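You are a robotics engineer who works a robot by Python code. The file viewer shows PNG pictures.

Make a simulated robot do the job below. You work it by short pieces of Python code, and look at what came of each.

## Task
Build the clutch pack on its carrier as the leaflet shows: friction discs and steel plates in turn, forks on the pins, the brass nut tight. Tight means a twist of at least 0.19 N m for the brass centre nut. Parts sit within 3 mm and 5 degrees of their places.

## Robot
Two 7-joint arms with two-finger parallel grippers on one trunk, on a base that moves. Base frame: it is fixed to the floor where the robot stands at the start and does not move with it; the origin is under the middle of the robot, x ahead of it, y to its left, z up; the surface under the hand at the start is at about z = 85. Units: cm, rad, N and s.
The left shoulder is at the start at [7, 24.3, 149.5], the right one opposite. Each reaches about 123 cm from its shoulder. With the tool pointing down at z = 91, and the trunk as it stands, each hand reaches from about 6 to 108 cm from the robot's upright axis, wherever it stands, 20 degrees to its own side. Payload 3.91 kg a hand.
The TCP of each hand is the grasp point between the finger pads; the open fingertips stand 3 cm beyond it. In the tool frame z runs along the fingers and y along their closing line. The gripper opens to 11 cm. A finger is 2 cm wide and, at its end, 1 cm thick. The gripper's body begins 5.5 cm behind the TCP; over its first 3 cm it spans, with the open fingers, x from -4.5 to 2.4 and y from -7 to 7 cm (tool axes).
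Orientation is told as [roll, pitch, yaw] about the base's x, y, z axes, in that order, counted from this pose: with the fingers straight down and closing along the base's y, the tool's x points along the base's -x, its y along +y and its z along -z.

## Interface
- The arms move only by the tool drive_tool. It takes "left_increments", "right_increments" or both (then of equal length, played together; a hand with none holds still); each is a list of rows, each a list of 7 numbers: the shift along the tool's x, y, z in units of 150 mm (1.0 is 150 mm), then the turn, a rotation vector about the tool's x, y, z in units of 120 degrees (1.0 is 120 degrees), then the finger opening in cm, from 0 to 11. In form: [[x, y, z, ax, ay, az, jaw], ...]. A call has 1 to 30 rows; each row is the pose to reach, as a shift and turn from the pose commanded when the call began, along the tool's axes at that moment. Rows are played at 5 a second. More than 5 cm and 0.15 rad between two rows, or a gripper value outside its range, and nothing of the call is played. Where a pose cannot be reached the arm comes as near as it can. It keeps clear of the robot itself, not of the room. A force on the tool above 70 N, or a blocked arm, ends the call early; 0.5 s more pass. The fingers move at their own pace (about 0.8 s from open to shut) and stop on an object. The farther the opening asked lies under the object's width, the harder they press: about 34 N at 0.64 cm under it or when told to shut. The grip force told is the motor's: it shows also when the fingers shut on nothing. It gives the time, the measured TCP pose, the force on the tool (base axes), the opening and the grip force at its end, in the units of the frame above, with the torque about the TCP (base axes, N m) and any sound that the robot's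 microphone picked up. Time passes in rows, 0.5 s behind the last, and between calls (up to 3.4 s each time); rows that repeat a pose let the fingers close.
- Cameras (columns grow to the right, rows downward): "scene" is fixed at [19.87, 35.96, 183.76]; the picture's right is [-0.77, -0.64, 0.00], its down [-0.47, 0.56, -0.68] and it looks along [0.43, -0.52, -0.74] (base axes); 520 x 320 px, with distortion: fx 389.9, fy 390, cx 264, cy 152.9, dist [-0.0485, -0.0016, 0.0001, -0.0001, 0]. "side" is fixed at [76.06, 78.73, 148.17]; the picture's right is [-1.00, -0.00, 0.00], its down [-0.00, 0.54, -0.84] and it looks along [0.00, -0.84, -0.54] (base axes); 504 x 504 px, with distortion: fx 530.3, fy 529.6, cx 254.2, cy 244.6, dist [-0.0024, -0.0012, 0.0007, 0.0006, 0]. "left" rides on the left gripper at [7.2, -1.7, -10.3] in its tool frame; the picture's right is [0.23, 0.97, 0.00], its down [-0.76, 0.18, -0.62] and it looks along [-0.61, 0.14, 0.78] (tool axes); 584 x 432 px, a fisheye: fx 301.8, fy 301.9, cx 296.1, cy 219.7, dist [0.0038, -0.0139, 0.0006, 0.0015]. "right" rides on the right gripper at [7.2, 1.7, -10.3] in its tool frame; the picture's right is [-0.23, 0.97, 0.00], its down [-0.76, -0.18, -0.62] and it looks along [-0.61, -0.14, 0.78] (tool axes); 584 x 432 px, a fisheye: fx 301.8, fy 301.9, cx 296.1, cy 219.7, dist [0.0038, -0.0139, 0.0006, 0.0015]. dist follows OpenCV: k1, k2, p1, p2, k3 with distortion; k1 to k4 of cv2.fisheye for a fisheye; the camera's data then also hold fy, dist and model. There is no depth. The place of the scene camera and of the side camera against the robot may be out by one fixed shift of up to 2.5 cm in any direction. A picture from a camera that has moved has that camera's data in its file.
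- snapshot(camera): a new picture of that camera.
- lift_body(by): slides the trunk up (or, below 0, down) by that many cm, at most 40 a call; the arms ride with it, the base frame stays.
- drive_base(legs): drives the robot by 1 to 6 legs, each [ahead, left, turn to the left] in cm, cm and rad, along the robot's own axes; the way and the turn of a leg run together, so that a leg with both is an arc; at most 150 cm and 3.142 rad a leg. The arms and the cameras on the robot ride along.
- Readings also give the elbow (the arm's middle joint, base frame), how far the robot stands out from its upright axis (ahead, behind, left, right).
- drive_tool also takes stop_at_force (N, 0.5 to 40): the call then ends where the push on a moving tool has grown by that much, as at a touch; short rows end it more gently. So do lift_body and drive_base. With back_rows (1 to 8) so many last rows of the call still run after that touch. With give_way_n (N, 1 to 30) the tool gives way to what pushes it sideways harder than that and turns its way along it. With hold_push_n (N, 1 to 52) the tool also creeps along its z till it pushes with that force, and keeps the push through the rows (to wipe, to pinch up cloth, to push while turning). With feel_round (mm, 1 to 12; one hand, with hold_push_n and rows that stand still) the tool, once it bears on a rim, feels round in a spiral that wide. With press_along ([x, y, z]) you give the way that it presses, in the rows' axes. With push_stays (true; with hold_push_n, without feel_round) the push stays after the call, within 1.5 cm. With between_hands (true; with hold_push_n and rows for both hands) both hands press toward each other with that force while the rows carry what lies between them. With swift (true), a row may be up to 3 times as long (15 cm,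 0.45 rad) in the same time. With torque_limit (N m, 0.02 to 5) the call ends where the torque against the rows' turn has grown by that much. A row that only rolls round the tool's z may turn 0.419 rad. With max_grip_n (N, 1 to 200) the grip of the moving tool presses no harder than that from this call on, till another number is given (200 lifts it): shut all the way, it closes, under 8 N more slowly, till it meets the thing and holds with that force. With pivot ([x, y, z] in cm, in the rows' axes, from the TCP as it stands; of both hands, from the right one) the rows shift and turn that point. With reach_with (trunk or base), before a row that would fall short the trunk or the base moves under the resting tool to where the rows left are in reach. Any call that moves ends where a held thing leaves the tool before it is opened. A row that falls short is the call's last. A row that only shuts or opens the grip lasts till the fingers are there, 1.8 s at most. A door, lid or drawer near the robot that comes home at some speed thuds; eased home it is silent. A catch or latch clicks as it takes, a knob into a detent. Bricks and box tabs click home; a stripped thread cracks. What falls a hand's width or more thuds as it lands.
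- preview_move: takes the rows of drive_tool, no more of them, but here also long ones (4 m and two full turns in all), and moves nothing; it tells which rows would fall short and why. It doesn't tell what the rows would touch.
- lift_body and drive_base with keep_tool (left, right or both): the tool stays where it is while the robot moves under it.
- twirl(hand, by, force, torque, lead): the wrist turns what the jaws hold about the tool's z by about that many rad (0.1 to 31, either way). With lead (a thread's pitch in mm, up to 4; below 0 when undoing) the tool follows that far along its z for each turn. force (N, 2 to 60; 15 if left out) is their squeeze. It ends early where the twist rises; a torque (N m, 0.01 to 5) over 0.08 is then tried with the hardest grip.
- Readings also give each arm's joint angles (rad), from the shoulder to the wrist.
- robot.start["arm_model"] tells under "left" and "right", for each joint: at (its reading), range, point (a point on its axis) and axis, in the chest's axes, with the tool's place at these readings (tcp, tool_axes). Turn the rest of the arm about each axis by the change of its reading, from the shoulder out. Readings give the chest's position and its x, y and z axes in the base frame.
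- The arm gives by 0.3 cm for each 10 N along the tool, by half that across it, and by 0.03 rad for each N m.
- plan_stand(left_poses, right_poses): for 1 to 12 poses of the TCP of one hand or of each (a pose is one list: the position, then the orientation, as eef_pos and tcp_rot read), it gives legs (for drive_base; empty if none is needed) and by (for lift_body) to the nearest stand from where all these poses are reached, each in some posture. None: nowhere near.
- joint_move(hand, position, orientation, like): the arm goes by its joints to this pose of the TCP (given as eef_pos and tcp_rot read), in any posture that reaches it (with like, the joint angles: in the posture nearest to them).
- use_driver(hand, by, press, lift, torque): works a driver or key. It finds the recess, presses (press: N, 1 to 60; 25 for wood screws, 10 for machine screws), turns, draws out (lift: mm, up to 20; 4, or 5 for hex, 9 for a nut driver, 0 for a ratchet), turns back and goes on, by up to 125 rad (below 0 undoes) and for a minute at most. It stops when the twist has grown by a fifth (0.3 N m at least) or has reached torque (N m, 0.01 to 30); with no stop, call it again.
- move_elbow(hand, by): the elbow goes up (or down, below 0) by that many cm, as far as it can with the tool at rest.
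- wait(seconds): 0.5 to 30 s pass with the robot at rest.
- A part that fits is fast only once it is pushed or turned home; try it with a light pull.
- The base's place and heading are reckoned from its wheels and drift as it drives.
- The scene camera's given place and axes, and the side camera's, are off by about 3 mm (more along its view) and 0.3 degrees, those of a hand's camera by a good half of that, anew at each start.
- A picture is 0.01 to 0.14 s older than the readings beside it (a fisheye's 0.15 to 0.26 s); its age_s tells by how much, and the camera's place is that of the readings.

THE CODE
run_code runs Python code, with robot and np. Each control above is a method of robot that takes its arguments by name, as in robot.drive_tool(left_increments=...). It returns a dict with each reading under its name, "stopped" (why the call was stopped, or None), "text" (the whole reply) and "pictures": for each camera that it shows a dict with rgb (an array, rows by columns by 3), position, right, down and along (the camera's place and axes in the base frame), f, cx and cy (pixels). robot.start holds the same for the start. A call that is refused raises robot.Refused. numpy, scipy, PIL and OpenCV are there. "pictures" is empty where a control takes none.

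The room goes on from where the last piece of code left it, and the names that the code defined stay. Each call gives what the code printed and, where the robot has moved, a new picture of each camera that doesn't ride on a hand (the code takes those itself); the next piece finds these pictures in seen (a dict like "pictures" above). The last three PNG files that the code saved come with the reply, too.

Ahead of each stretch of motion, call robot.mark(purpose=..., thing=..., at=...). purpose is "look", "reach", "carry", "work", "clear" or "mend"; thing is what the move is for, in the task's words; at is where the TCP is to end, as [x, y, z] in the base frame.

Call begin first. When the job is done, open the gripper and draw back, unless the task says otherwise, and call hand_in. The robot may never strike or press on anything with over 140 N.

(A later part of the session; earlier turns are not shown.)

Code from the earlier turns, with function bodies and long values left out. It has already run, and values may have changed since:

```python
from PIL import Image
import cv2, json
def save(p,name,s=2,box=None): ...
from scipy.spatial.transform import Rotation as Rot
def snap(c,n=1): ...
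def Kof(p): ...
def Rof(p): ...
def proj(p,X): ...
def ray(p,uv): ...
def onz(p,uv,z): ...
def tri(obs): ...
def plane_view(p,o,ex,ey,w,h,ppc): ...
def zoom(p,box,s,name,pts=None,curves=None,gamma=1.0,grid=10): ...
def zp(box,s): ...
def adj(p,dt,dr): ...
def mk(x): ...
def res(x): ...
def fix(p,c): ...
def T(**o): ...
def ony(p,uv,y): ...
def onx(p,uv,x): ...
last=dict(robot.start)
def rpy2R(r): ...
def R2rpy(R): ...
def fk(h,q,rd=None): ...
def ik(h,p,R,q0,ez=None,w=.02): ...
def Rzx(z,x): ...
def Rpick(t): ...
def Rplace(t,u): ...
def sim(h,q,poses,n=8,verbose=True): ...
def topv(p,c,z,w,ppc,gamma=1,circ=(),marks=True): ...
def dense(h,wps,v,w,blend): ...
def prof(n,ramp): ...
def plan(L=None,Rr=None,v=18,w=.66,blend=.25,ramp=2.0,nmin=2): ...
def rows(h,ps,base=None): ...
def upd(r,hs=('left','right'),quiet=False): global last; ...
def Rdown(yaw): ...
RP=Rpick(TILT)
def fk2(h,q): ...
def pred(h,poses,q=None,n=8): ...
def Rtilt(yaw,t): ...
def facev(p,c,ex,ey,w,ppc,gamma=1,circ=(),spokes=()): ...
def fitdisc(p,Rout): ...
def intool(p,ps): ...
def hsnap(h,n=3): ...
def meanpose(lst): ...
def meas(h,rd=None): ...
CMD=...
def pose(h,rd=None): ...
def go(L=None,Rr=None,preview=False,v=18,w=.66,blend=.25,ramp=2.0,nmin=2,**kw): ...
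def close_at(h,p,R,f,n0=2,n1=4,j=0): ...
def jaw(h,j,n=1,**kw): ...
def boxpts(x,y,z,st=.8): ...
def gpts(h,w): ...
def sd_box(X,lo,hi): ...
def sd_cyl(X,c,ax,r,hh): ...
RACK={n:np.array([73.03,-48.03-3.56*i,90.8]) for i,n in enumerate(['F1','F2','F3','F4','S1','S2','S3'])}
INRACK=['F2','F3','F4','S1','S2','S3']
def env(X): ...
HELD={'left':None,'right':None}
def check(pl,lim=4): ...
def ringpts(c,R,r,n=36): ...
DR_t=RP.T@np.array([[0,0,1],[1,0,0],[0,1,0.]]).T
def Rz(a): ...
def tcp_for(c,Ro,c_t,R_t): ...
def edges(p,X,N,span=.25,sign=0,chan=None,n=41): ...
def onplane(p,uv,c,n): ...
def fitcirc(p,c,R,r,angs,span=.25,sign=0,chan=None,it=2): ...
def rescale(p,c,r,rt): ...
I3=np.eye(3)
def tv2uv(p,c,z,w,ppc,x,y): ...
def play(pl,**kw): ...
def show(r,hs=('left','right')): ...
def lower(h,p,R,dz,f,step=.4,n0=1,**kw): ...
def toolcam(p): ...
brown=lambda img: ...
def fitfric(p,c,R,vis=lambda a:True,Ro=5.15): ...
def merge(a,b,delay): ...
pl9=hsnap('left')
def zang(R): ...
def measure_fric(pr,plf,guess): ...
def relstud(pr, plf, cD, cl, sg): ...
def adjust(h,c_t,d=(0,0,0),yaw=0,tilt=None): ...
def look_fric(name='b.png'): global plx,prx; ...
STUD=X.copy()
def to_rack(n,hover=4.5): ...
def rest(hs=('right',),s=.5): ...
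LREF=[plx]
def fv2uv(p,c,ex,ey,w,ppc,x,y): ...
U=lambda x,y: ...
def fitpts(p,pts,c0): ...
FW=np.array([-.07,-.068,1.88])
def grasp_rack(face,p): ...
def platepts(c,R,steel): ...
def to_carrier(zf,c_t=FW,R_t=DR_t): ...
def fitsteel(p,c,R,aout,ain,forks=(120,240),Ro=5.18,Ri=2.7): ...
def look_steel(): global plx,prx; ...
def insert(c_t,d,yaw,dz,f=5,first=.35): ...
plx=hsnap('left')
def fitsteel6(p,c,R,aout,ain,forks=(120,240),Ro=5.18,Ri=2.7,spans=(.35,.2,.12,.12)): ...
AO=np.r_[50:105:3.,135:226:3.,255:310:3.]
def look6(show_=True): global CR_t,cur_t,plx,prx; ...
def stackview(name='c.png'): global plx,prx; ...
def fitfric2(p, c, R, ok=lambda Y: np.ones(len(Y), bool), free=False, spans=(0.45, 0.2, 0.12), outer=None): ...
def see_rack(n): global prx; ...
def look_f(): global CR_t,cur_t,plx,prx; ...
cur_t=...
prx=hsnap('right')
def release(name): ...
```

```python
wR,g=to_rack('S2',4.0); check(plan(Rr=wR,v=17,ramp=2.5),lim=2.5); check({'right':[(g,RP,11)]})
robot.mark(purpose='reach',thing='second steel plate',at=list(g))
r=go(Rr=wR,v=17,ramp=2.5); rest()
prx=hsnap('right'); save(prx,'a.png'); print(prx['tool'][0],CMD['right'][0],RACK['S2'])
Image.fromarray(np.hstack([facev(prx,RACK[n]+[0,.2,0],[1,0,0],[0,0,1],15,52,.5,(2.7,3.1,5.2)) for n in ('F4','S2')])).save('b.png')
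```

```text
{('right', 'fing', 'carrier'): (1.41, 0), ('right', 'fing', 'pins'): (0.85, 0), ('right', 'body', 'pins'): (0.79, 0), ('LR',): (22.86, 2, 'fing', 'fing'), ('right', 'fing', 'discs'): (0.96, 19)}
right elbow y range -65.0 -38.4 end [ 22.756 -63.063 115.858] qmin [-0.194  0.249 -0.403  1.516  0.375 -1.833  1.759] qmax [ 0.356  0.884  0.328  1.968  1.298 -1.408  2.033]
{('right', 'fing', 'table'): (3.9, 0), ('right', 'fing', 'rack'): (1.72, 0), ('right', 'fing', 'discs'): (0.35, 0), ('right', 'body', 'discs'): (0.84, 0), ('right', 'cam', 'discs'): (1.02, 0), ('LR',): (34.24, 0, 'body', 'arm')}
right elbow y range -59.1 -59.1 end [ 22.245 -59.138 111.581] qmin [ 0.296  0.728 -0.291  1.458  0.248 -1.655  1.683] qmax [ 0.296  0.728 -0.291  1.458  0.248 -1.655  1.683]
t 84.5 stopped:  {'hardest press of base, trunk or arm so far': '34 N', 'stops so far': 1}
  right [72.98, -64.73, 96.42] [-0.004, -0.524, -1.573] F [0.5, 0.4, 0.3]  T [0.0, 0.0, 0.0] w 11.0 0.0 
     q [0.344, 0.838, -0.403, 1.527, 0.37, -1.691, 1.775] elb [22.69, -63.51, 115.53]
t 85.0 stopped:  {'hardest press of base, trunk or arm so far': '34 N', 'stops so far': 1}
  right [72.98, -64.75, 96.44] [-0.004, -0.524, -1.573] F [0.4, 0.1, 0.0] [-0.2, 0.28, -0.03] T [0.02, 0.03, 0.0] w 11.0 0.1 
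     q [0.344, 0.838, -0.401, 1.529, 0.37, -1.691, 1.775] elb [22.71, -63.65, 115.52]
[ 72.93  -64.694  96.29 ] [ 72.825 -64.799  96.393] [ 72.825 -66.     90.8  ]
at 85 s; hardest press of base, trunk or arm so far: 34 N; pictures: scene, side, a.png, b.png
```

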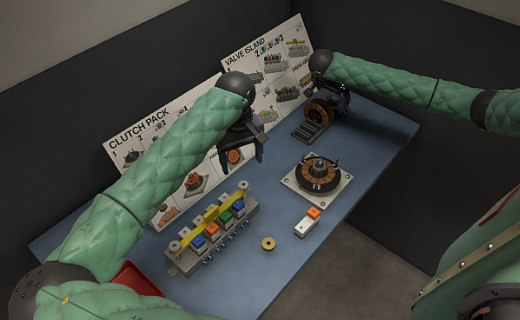

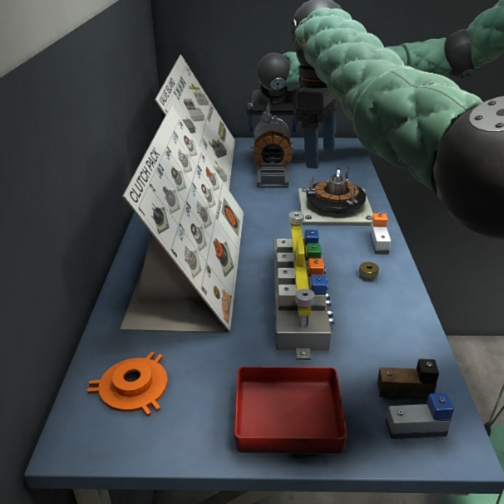

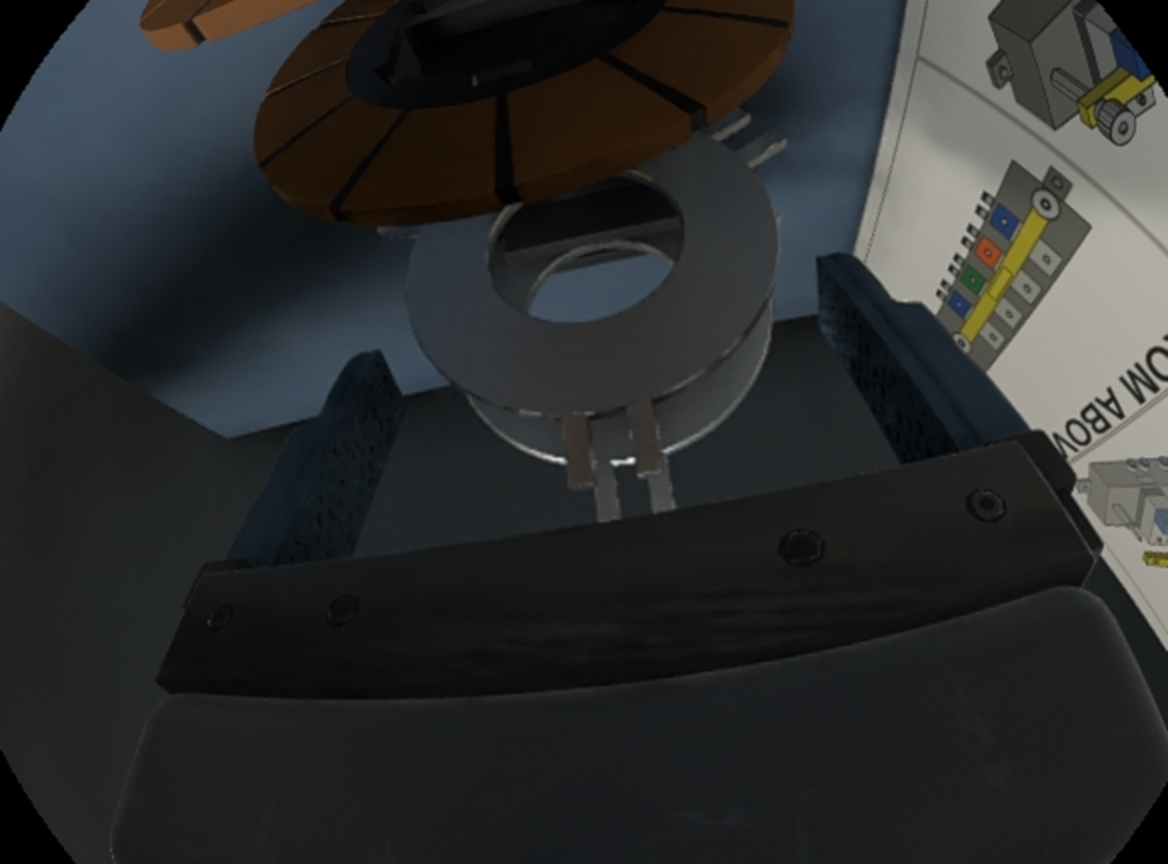

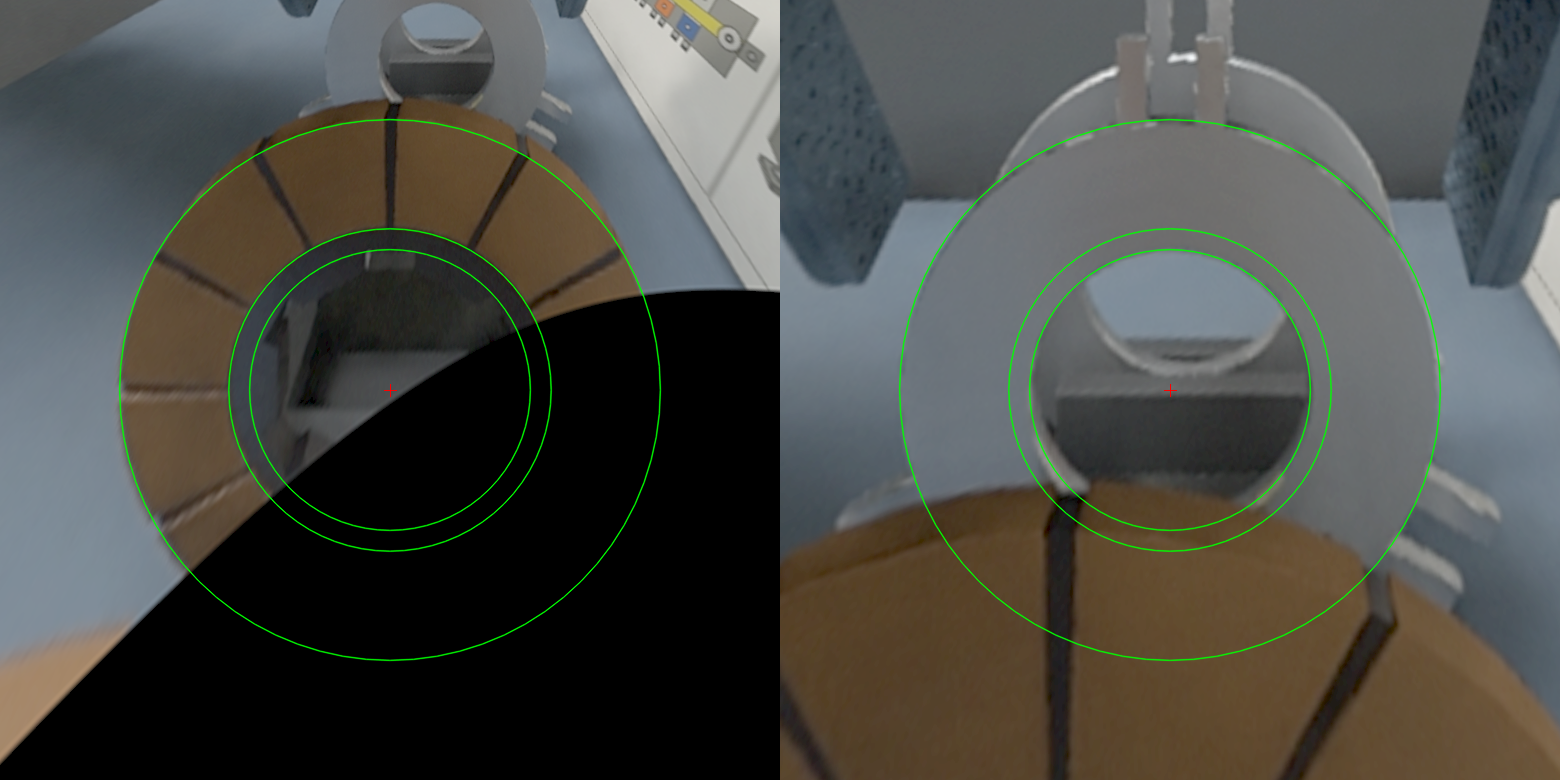

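```python
def regshift(p,ref=pl9):
    a=ref['rgb'][10:150,122:175].mean(2).astype(np.float32); b=p['rgb'][10:150,122:175].mean(2).astype(np.float32)
    _,W=cv2.findTransformECC(a,b,np.eye(2,3,dtype=np.float32),cv2.MOTION_TRANSLATION,(3,100,1e-6),None,1); return W[:,2]
for p in [pl9]+LREF:
    c,r_,e=fitcirc(p,onz(p,(57,114.6),95.6),I3,.47,np.arange(170,370,8),span=.15,sign=-1); print(regshift(p),proj(p,c)-regshift(p),r_)
if grasp_rack([72.825,-65.85,90.76],prx) and 10<last['right_width']<10.5:
    INRACK.remove('S2'); HELD['right']=platepts(FW-.17*DR_t[:,2],DR_t,True); cur_t=FW.copy(); CR_t=DR_t.copy()
    wR=to_carrier(94.5); check(plan(Rr=wR,v=15,ramp=3),lim=2.5)
    robot.mark(purpose='carry',thing='second steel plate',at=list(wR[-1][0]-[0,0,2.8]))
    r=go(Rr=wR,v=15,ramp=3); rest()
    prx=hsnap('right'); save(prx,'a.png')
```

```text
[0. 0.] [ 56.972 115.401] 0.4385346327199655
[-0.04  -0.017] [ 57.239 115.375] 0.4853330018224153
[-0.088 -0.227] [ 56.824 115.479] 0.4347584450152645
[-0.143 -0.231] [ 56.884 115.468] 0.43715307614283483
delta [-0.037 -0.155 -3.937]
t 87.3 stopped:  {'hardest press of base, trunk or arm so far': '34 N', 'stops so far': 1}
  right [72.93, -64.98, 92.52] [-0.004, -0.524, -1.573] F [1.0, 0.3, 0.0]  T [0.0, 0.01, -0.01] w 11.0 0.1 
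     q [0.332, 0.81, -0.412, 1.468, 0.344, -1.63, 1.775] elb [22.84, -62.31, 114.27]
t 88.7 stopped:  {'hardest press of base, trunk or arm so far': '34 N', 'stops so far': 1}
  right [72.94, -65.0, 92.5] [-0.007, -0.523, -1.573] F [-0.8, 0.0, 0.2] [-0.43, 0.26, 0.08] T [0.01, 0.03, 0.05] w 10.27 30.3 
     q [0.333, 0.808, -0.412, 1.464, 0.346, -1.634, 1.772] elb [22.93, -62.45, 114.4]
{('right', 'fing', 'rack'): (1.88, 0), ('right', 'fing', 'discs'): (2.08, 0), ('right', 'body', 'discs'): (1.26, 0), ('right', 'cam', 'discs'): (1.45, 0), ('right', 'held', 'table'): (0.75, 0), ('right', 'held', 'rack'): (-1.46, 0), ('LR',): (20.32, 19, 'fing', 'held'), ('right', 'held', 'discs'): (2.46, 8), ('right', 'fing', 'pins'): (1.6, 22), ('right', 'held', 'pins'): (0.91, 22)}
right elbow y range -65.1 -37.1 end [  0.926 -37.101  97.215] qmin [-0.18   0.217 -0.41   1.476  0.351 -1.815  1.748] qmax [ 0.361  0.881  0.389  1.97   1.293 -1.476  2.016]
t 93.5 stopped:  {'hardest press of base, trunk or arm so far': '34 N', 'stops so far': 1}
  right [57.67, -37.05, 95.53] [0.003, 1.043, -2.09] F [0.1, 0.1, -1.2]  T [-0.03, 0.04, 0.0] w 10.27 31.0 
     q [-0.188, 0.253, 0.335, 1.911, 1.295, -1.435, 1.911] elb [0.67, -38.92, 97.79]
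t 94.0 stopped:  {'hardest press of base, trunk or arm so far': '34 N', 'stops so far': 1}
  right [57.67, -37.05, 95.54] [0.003, 1.043, -2.09] F [-0.3, 0.2, -2.6] [-0.15, -0.09, -2.37] T [-0.05, 0.04, 0.01] w 10.27 30.0 
     q [-0.188, 0.253, 0.335, 1.911, 1.295, -1.435, 1.913] elb [0.67, -38.92, 97.79]
at 94 s; hardest press of base, trunk or arm so far: 34 N; pictures: scene, side, a.png
```

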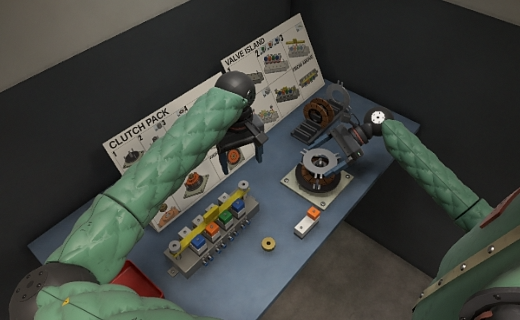

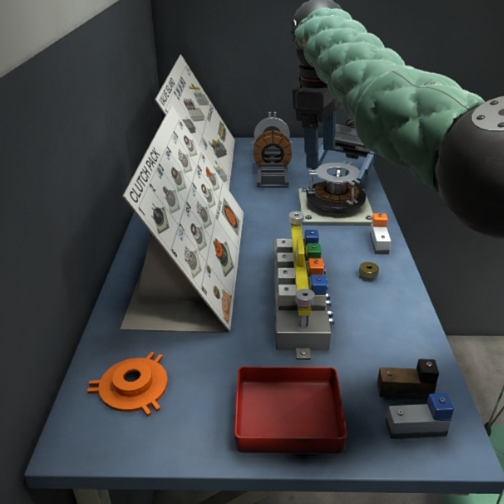

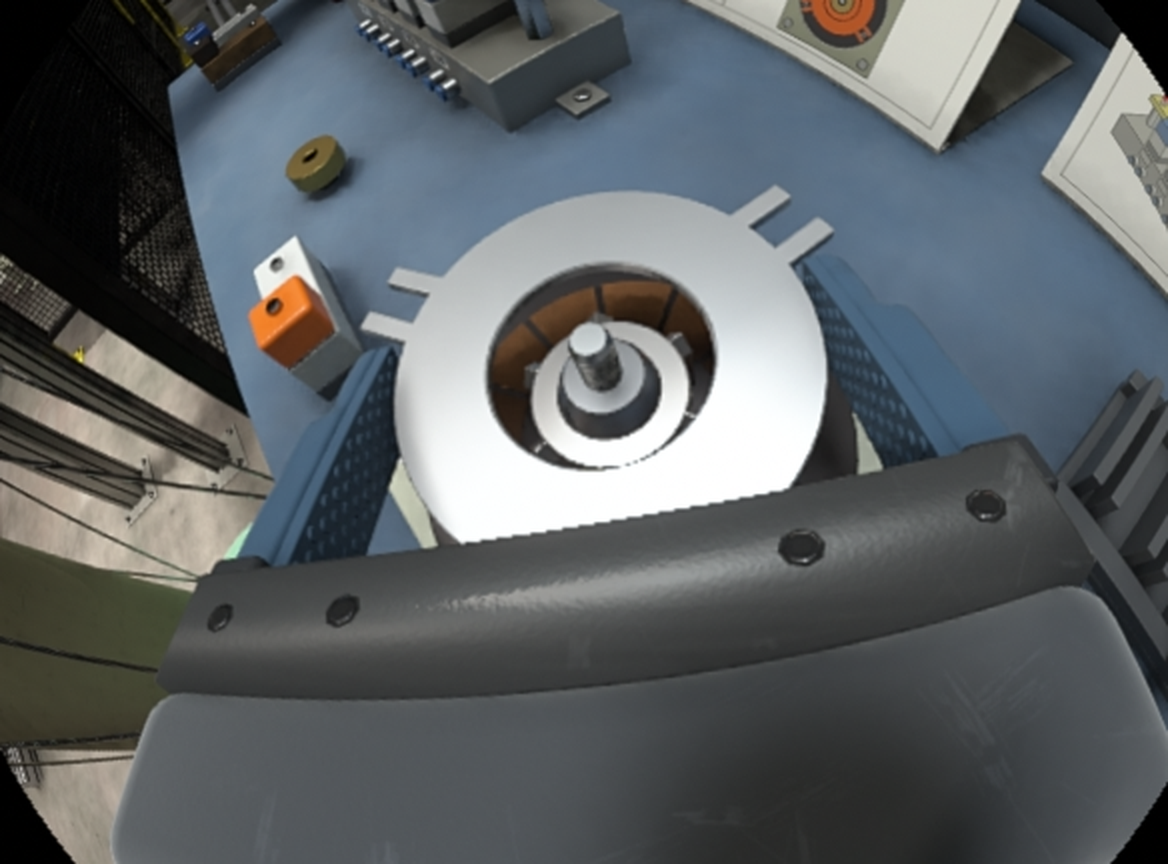

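```python
SUV=np.array([56.9,115.45])
ZL=zp((10,40),8)
pins_uv=[ZL(615,912),ZL(655,243),ZL(207,517)]
PT=np.array([onz(LREF[2],uv,93.45) for uv in pins_uv]); cc=PT.mean(0); print(cc,[ (np.degrees(np.arctan2(*(x-cc)[1::-1]))%360).round(2) for x in PT],np.linalg.norm(PT-cc,axis=1),onz(LREF[2],SUV+regshift(LREF[2]),95.6))
def relstud(pr,plf,cD,cl,sg):
    d=ray(plf,proj(plf,cl))[0]; o=np.array(plf['position']); q=dict(plf); q['position']=o+(cD-o)-d*((cD-o)@d)
    cs,rs,e=fitcirc(pr,sg,I3,.41,np.arange(0,360,10),span=.2,sign=-1,it=3)
    X,res=tri([(pr,proj(pr,cs)),(q,SUV+regshift(plf))]); print('stud r',rs.round(3),'res',res,'stud',X,'stud-disc',X-cD)
    return X,q
def look_s():
    global prx,plx,cur_t,CR_t
    prx=hsnap('right'); plx=hsnap('left'); pt,Rt=prx['tool']
    c,R,e=fitsteel6(prx,pt+Rt@cur_t,Rt@CR_t,AO,np.r_[-125:-20:4.,30:115:4.]); cur_t=Rt.T@(c-pt); CR_t=Rt.T@R
    print('plate',c,R[:,2],zang(R)%360,round(e,3),'in tool',cur_t,np.degrees(Rot.from_matrix(DR_t.T@CR_t).as_rotvec()))
    ch,rh,e=fitcirc(prx,[58.25,-35.45,92.75],I3,2.08,np.r_[-50:40:3.,100:215:3.],span=.25,sign=-1,it=3); H=rescale(prx,ch,rh,2.085); print('hub',H,round(e,3),'hub-plate',H-c)
    cl,Rl,e=fitsteel6(plx,c,R,np.r_[15:85:3.,-55:-14:3.,135:226:3.],np.r_[120:300:4.],forks=(240,0)); print('left',cl,Rl[:,2],zang(Rl)%360,e)
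    X,q=relstud(prx,plx,c,cl,STUD)
    print('cmd face',CMD['right'][0]+CMD['right'][1]@cur_t)
    Image.fromarray(np.hstack([topv(p,X,c[2],15,52,.7,(2.7,5.2)) for p in (prx,q)])).save('b.png')
    return H-c,X-c,R
dh,ds,RD=look_s()
cl,Rl,e=fitsteel6(LREF[1],[58.15,-35.3,89.8],Rz(240),np.r_[15:85:3.,-55:-14:3.,135:226:3.],np.r_[120:270:4.],forks=(240,0)); print('seated S1 in left',cl,zang(Rl)%360)
```

```text
[ 58.232 -35.104  93.45 ] [np.float64(0.19), np.float64(118.87), np.float64(239.73)] [5.939 5.963 6.069] [ 58.182 -35.238  95.6  ]
plate [ 58.296 -35.493  94.704] [ 0.002 -0.005  1.   ] 239.9839917316415 0.015 in tool [ 0.102 -0.072  1.759] [-0.162  0.355 -0.204]
hub [ 58.276 -35.374  92.779] 0.007 hub-plate [-0.019  0.119 -1.925]
left [ 58.246 -35.4    94.719] [ 0.021 -0.017  1.   ] 239.62202530180895 0.02897488886010005
stud r 0.411 res [array([-0.4,  0.3]), array([0. , 0.2])] stud [ 58.254 -35.415  95.506] stud-disc [-0.042  0.078  0.802]
cmd face [ 58.137 -35.515  94.709]
seated S1 in left [ 58.234 -35.341  89.801] 239.75765566091897
at 94 s; hardest press of base, trunk or arm so far: 34 N; pictures: b.png
```

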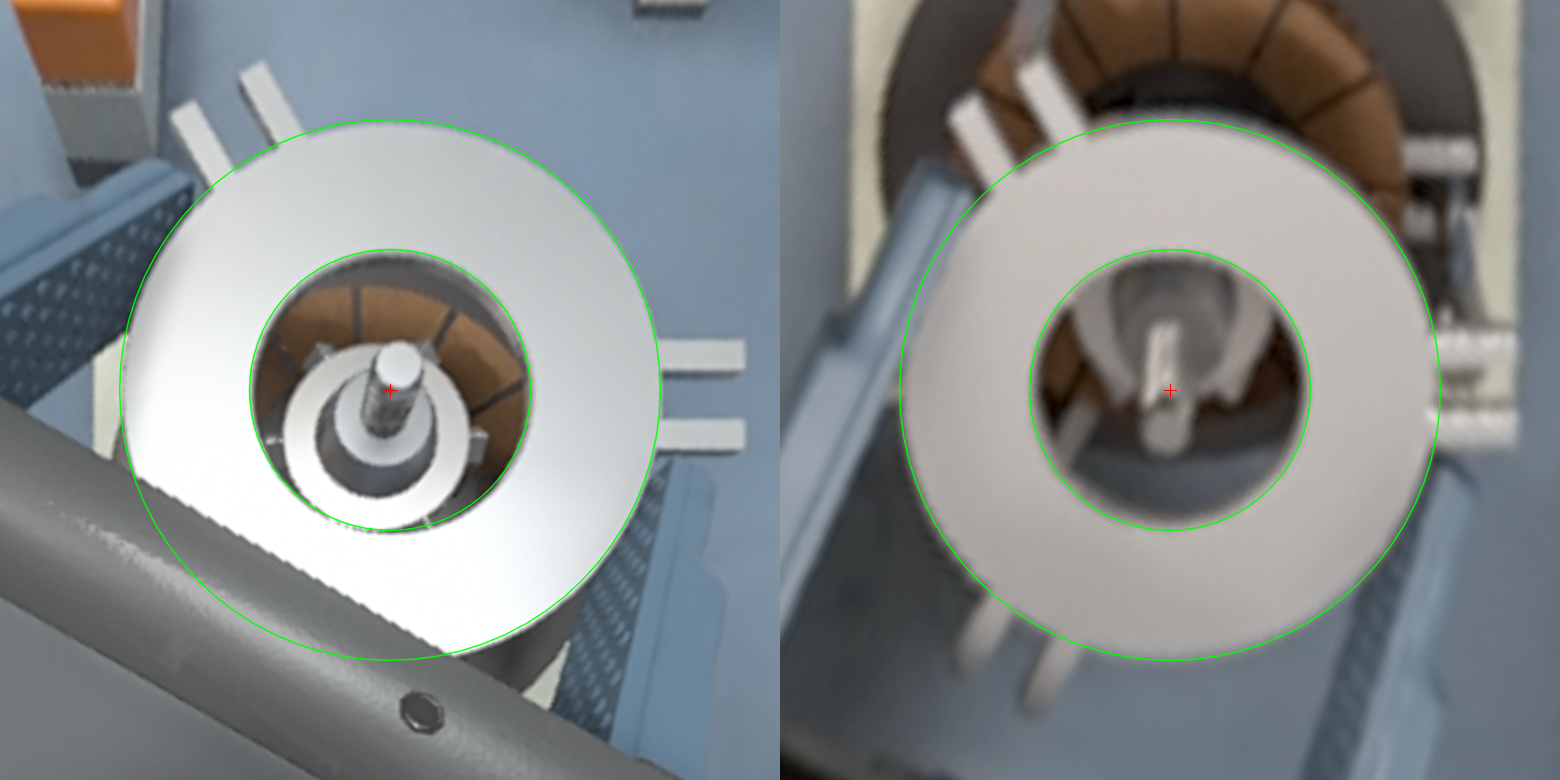

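```python
r=go(Rr=[adjust('right',cur_t,(-.03,.08,-.6),0)],v=2); rest()
dh,ds,RD=look_s()
```

```text
t 95.3 stopped:  {'hardest press of base, trunk or arm so far': '34 N', 'stops so far': 1}
  right [57.6, -37.01, 94.9] [0.001, 1.043, -2.09] F [0.7, -0.6, -2.2]  T [-0.01, 0.02, -0.04] w 10.27 30.5 
     q [-0.19, 0.251, 0.332, 1.901, 1.293, -1.429, 1.901] elb [0.4, -38.91, 97.71]
t 95.8 stopped:  {'hardest press of base, trunk or arm so far': '34 N', 'stops so far': 1}
  right [57.54, -36.94, 94.96] [0.003, 1.043, -2.09] F [0.0, 0.4, -2.4] [-0.34, 0.06, -1.88] T [-0.03, 0.05, 0.02] w 10.27 30.8 
     q [-0.19, 0.25, 0.332, 1.901, 1.292, -1.428, 1.901] elb [0.4, -38.91, 97.71]
plate [ 58.402 -35.344  94.015] [ 0.002 -0.004  1.   ] 240.16780647188426 0.012 in tool [ 0.096 -0.063  1.769] [-0.302  0.375 -0.103]
hub [ 58.413 -35.399  92.794] 0.007 hub-plate [ 0.011 -0.055 -1.22 ]
left [ 58.197 -35.37   93.855] [0.028 0.003 1.   ] 239.15505409482188 0.054463305984925325
stud r 0.413 res [array([-0.4,  0.2]), array([0. , 0.1])] stud [ 58.394 -35.43   95.529] stud-disc [-0.008 -0.086  1.515]
cmd face [ 58.118 -35.434  94.099]
at 96 s; hardest press of base, trunk or arm so far: 34 N; pictures: scene, side, b.png
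```

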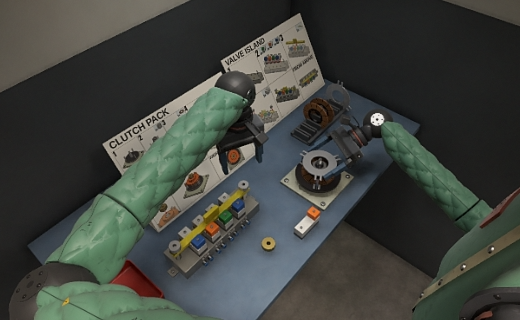

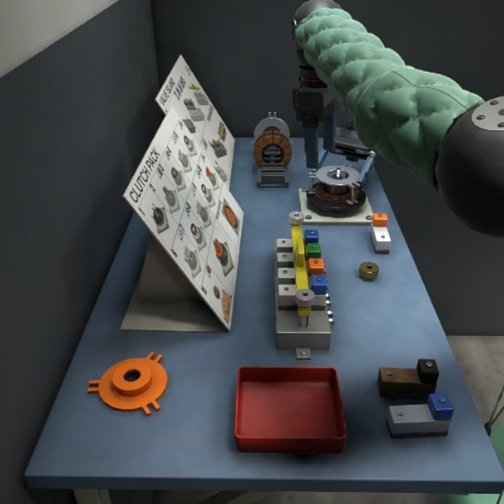

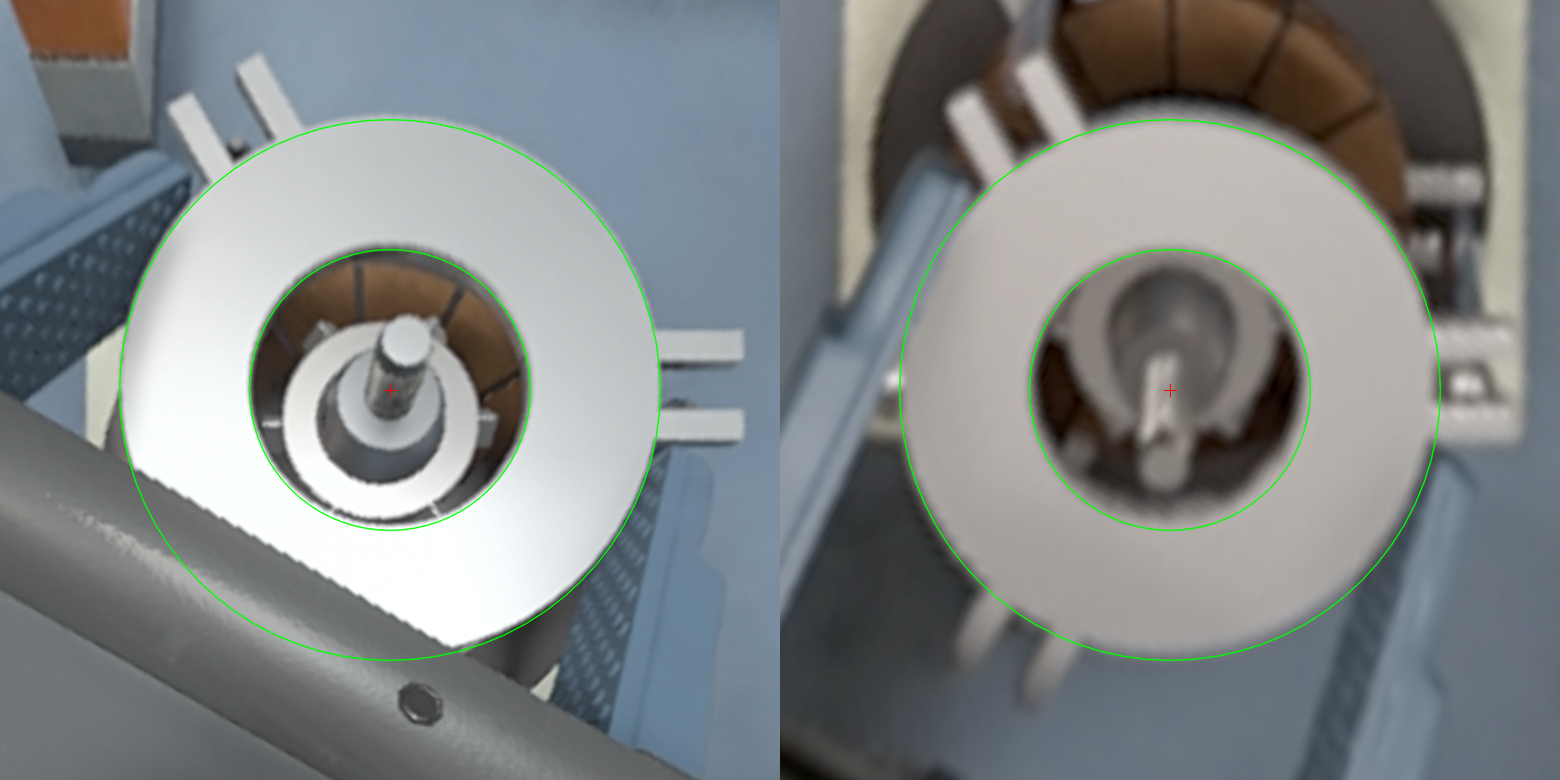

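```python
r=insert(cur_t,(0,-.05),-.15,2.05,f=6,first=.15)
prx=hsnap('right'); save(prx,'a.png'); plx=hsnap('left'); zoom(plx,(10,40,150,170),8,'c.png',gamma=.6)
```

```text
t 97.3 stopped:  {'hardest press of base, trunk or arm so far': '34 N', 'stops so far': 1}
  right [57.47, -36.98, 92.97] [-0.001, 1.043, -2.1] F [-0.5, -2.4, -1.4]  T [-0.05, 0.01, -0.07] w 10.27 30.6 
     q [-0.192, 0.234, 0.333, 1.871, 1.283, -1.419, 1.868] elb [0.47, -38.19, 97.23]
at 97 s; hardest press of base, trunk or arm so far: 34 N; pictures: scene, side, a.png, c.png
```

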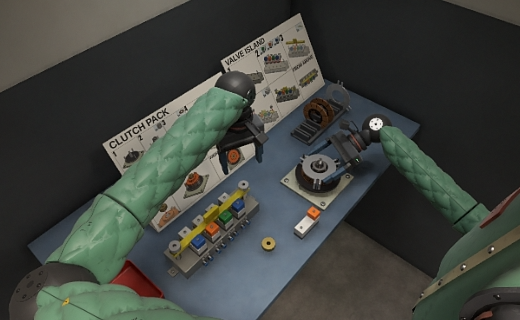

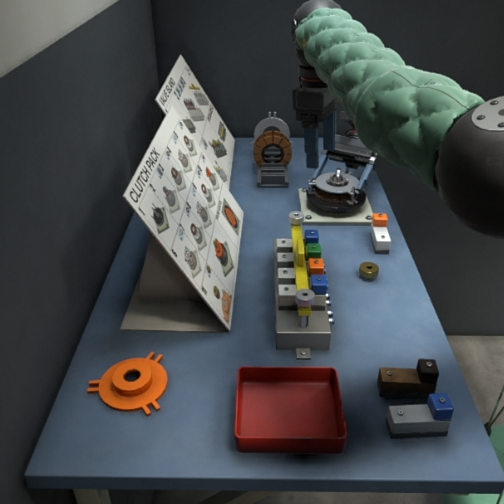

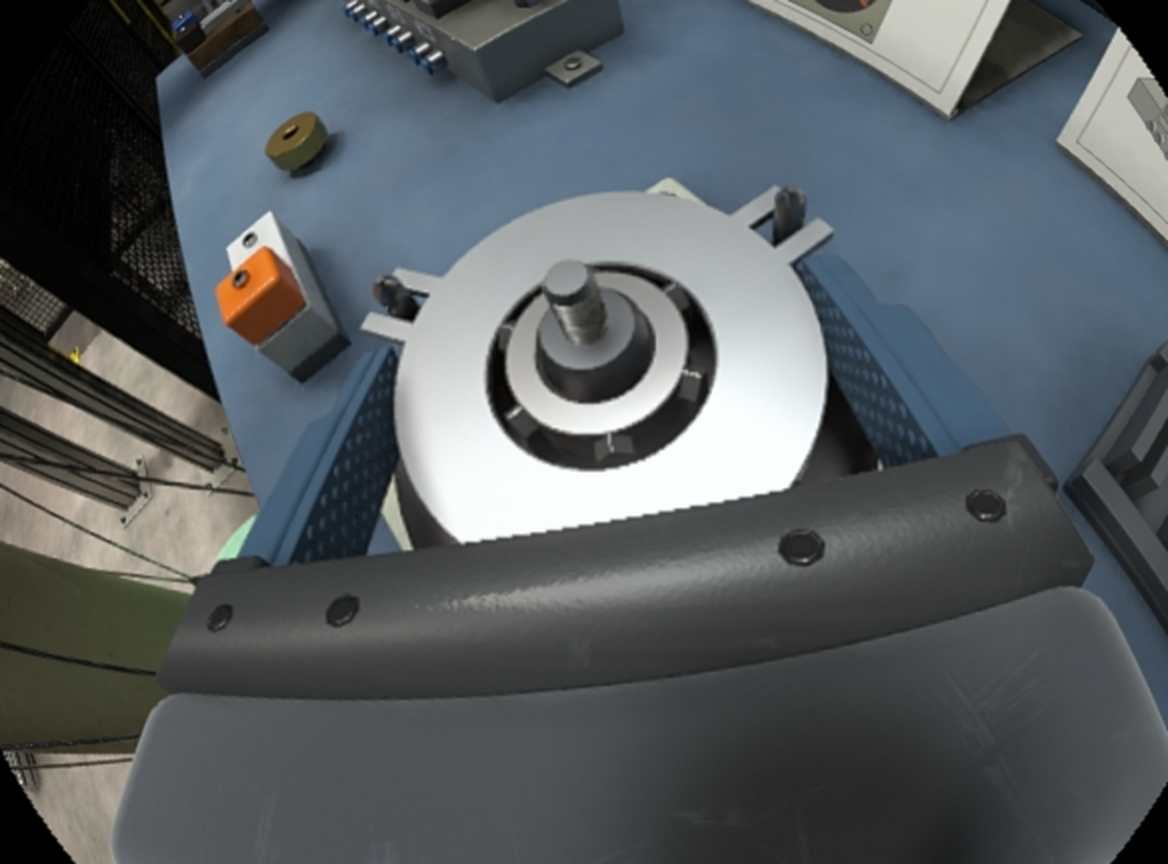

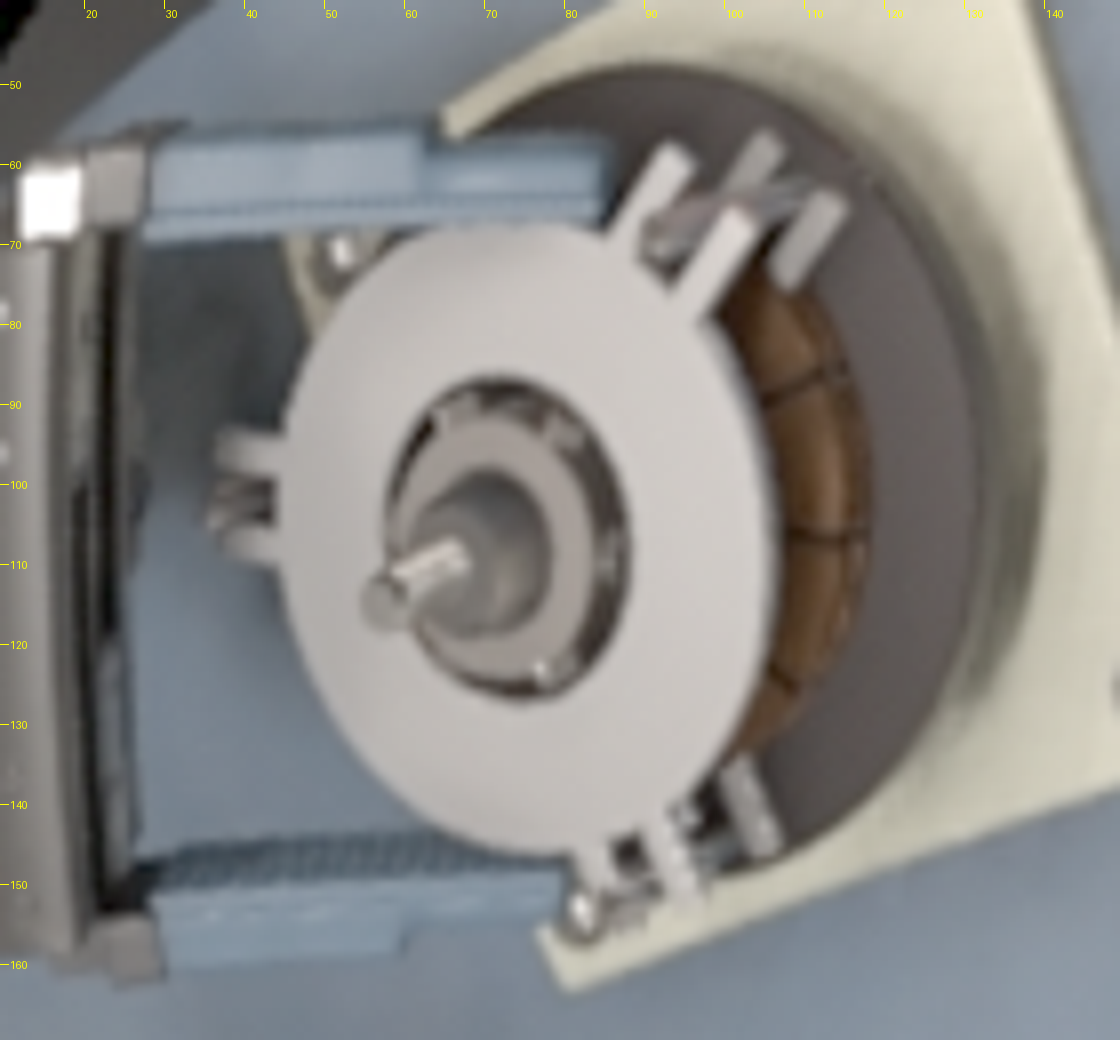

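```python
release('second steel plate')
def steel_h(p,z):
    cl,Rl,e=fitsteel6(p,[58.2,-35.3,z],Rz(240),np.r_[35:85:3.,-55:-14:3.,135:226:3.],np.r_[120:270:4.],forks=(240,0)); print('seated',ony(p,proj(p,cl),-35.3),Rl[:,2],zang(Rl)%360,e)
steel_h(LREF[1],89.8); steel_h(plx,90.6)
```

```text
t 98.1 stopped:  {'hardest press of base, trunk or arm so far': '34 N', 'stops so far': 1}
  right [57.51, -37.0, 93.0] [-0.005, 1.044, -2.102] F [0.2, -0.6, -1.1] [0.04, -0.5, -0.36] T [0.0, -0.04, -0.02] w 10.99 0.1 
     q [-0.19, 0.236, 0.333, 1.869, 1.285, -1.421, 1.869] elb [0.47, -38.19, 97.23]
seated [ 58.237 -35.3    89.853] [ 0.006 -0.009  1.   ] 239.7522701153648 0.036078097414523586
seated [ 58.234 -35.3    90.647] [ 0.003 -0.02   1.   ] 239.18423466730178 0.03619447919885843
at 98 s; hardest press of base, trunk or arm so far: 34 N; pictures: scene, side, a.png, c.png
```

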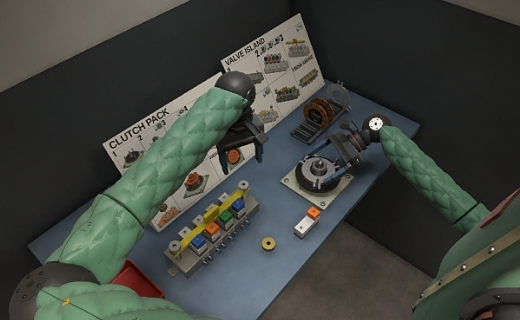

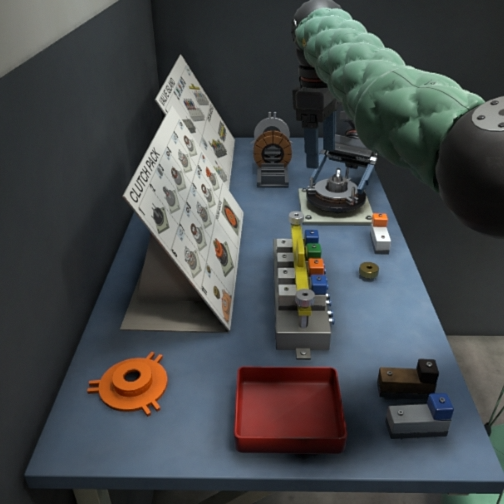

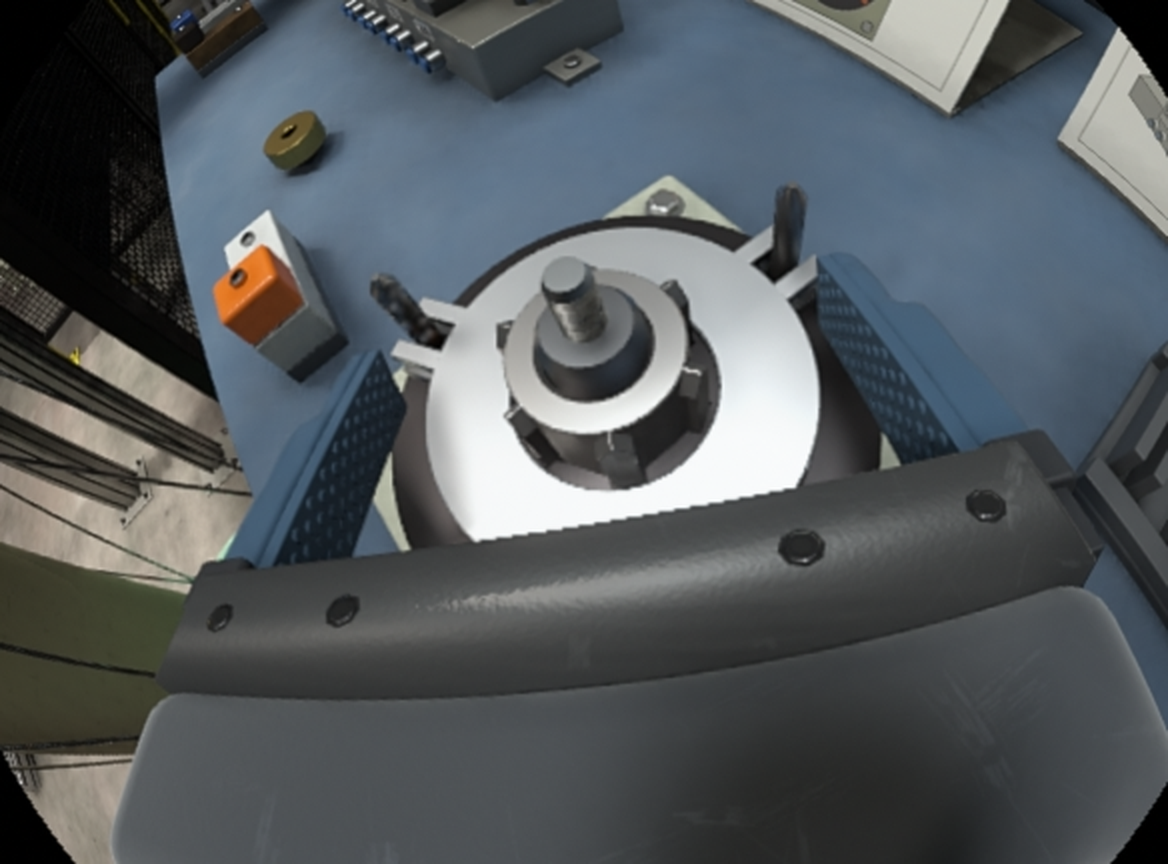

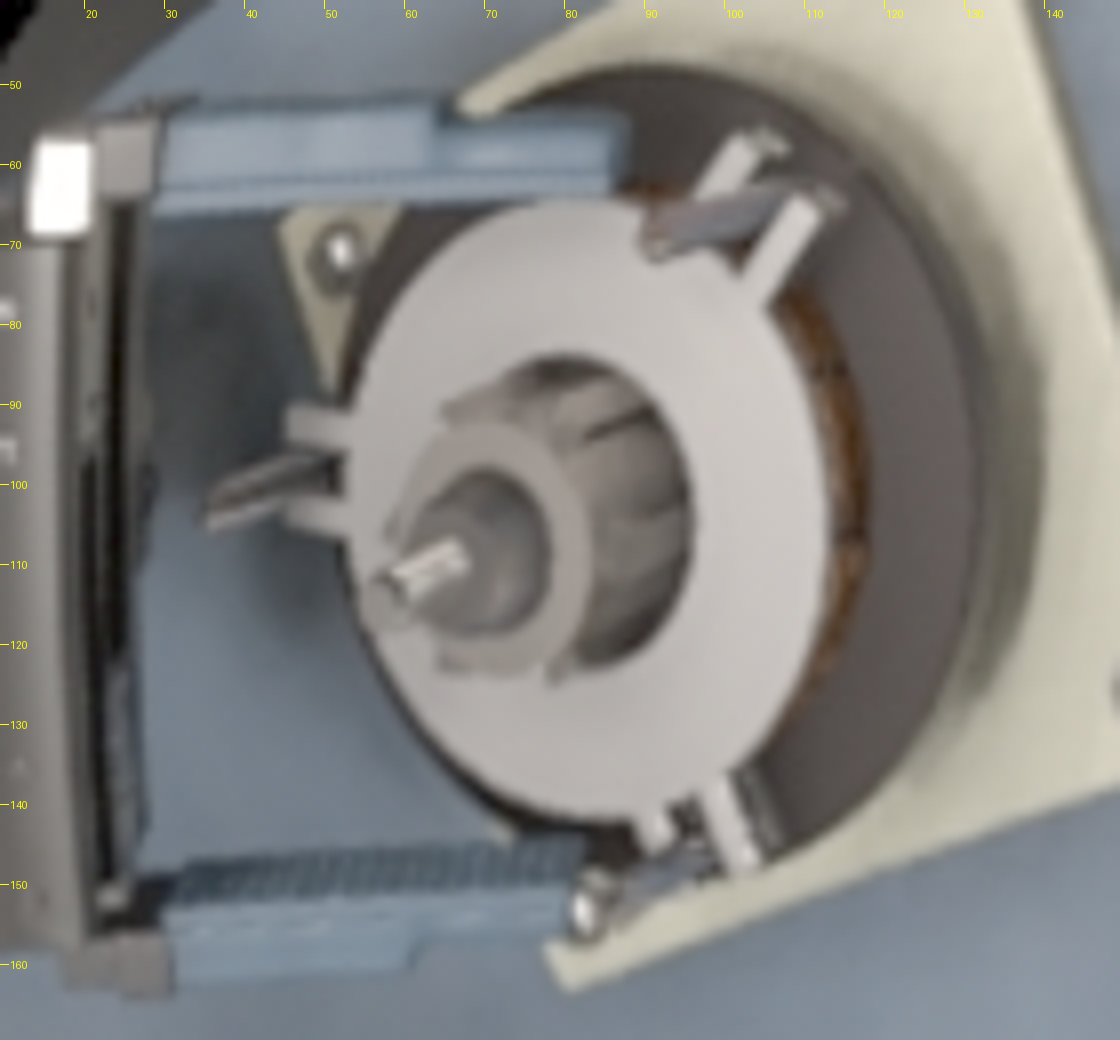

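```python
FW=np.array([-.17,-.068,2.05]); ct=FW-.2*DR_t[:,2]; ct[1]=0
wR,g=to_rack('F3',3.5); check(plan(Rr=wR,v=17,ramp=2.5),lim=2.5)
robot.mark(purpose='reach',thing='third friction disc',at=list(g))
r=go(Rr=wR,v=17,ramp=2.5); rest()
cF=see_rack('F3')
```

```text
{('right', 'fing', 'carrier'): (1.96, 0), ('right', 'fing', 'pins'): (1.07, 0), ('right', 'body', 'pins'): (1.21, 0), ('LR',): (19.63, 12, 'body', 'cam'), ('right', 'fing', 'discs'): (0.83, 19)}
right elbow y range -61.5 -38.1 end [ 24.793 -59.956 112.958] qmin [-0.191  0.238 -0.486  1.611  0.33  -1.951  1.869] qmax [ 0.393  0.791  0.339  1.98   1.29  -1.428  2.068]
t 102.5 stopped:  {'hardest press of base, trunk or arm so far': '34 N', 'stops so far': 1}
  right [72.83, -53.72, 95.82] [-0.001, -0.522, -1.575] F [0.3, -0.6, 0.3]  T [-0.03, -0.01, 0.02] w 10.99 0.0 
     q [0.368, 0.763, -0.49, 1.627, 0.332, -1.803, 1.894] elb [24.61, -60.29, 112.97]
t 103.0 stopped:  {'hardest press of base, trunk or arm so far': '34 N', 'stops so far': 1}
  right [72.96, -53.91, 95.92] [-0.001, -0.522, -1.575] F [0.3, -0.2, 1.3] [-0.16, 0.16, -0.06] T [0.03, 0.03, -0.01] w 10.99 0.0 
     q [0.368, 0.763, -0.49, 1.625, 0.332, -1.803, 1.892] elb [24.61, -60.29, 112.97]
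face [ 73.006 -55.333  90.738] [-0.333  0.206  0.024] 0.01997985333464201 0.00893451807255487 tool [ 72.824 -53.92   95.875] [ 72.93  -53.828  95.99 ]
at 103 s; hardest press of base, trunk or arm so far: 34 N; pictures: scene, side, b.png
```

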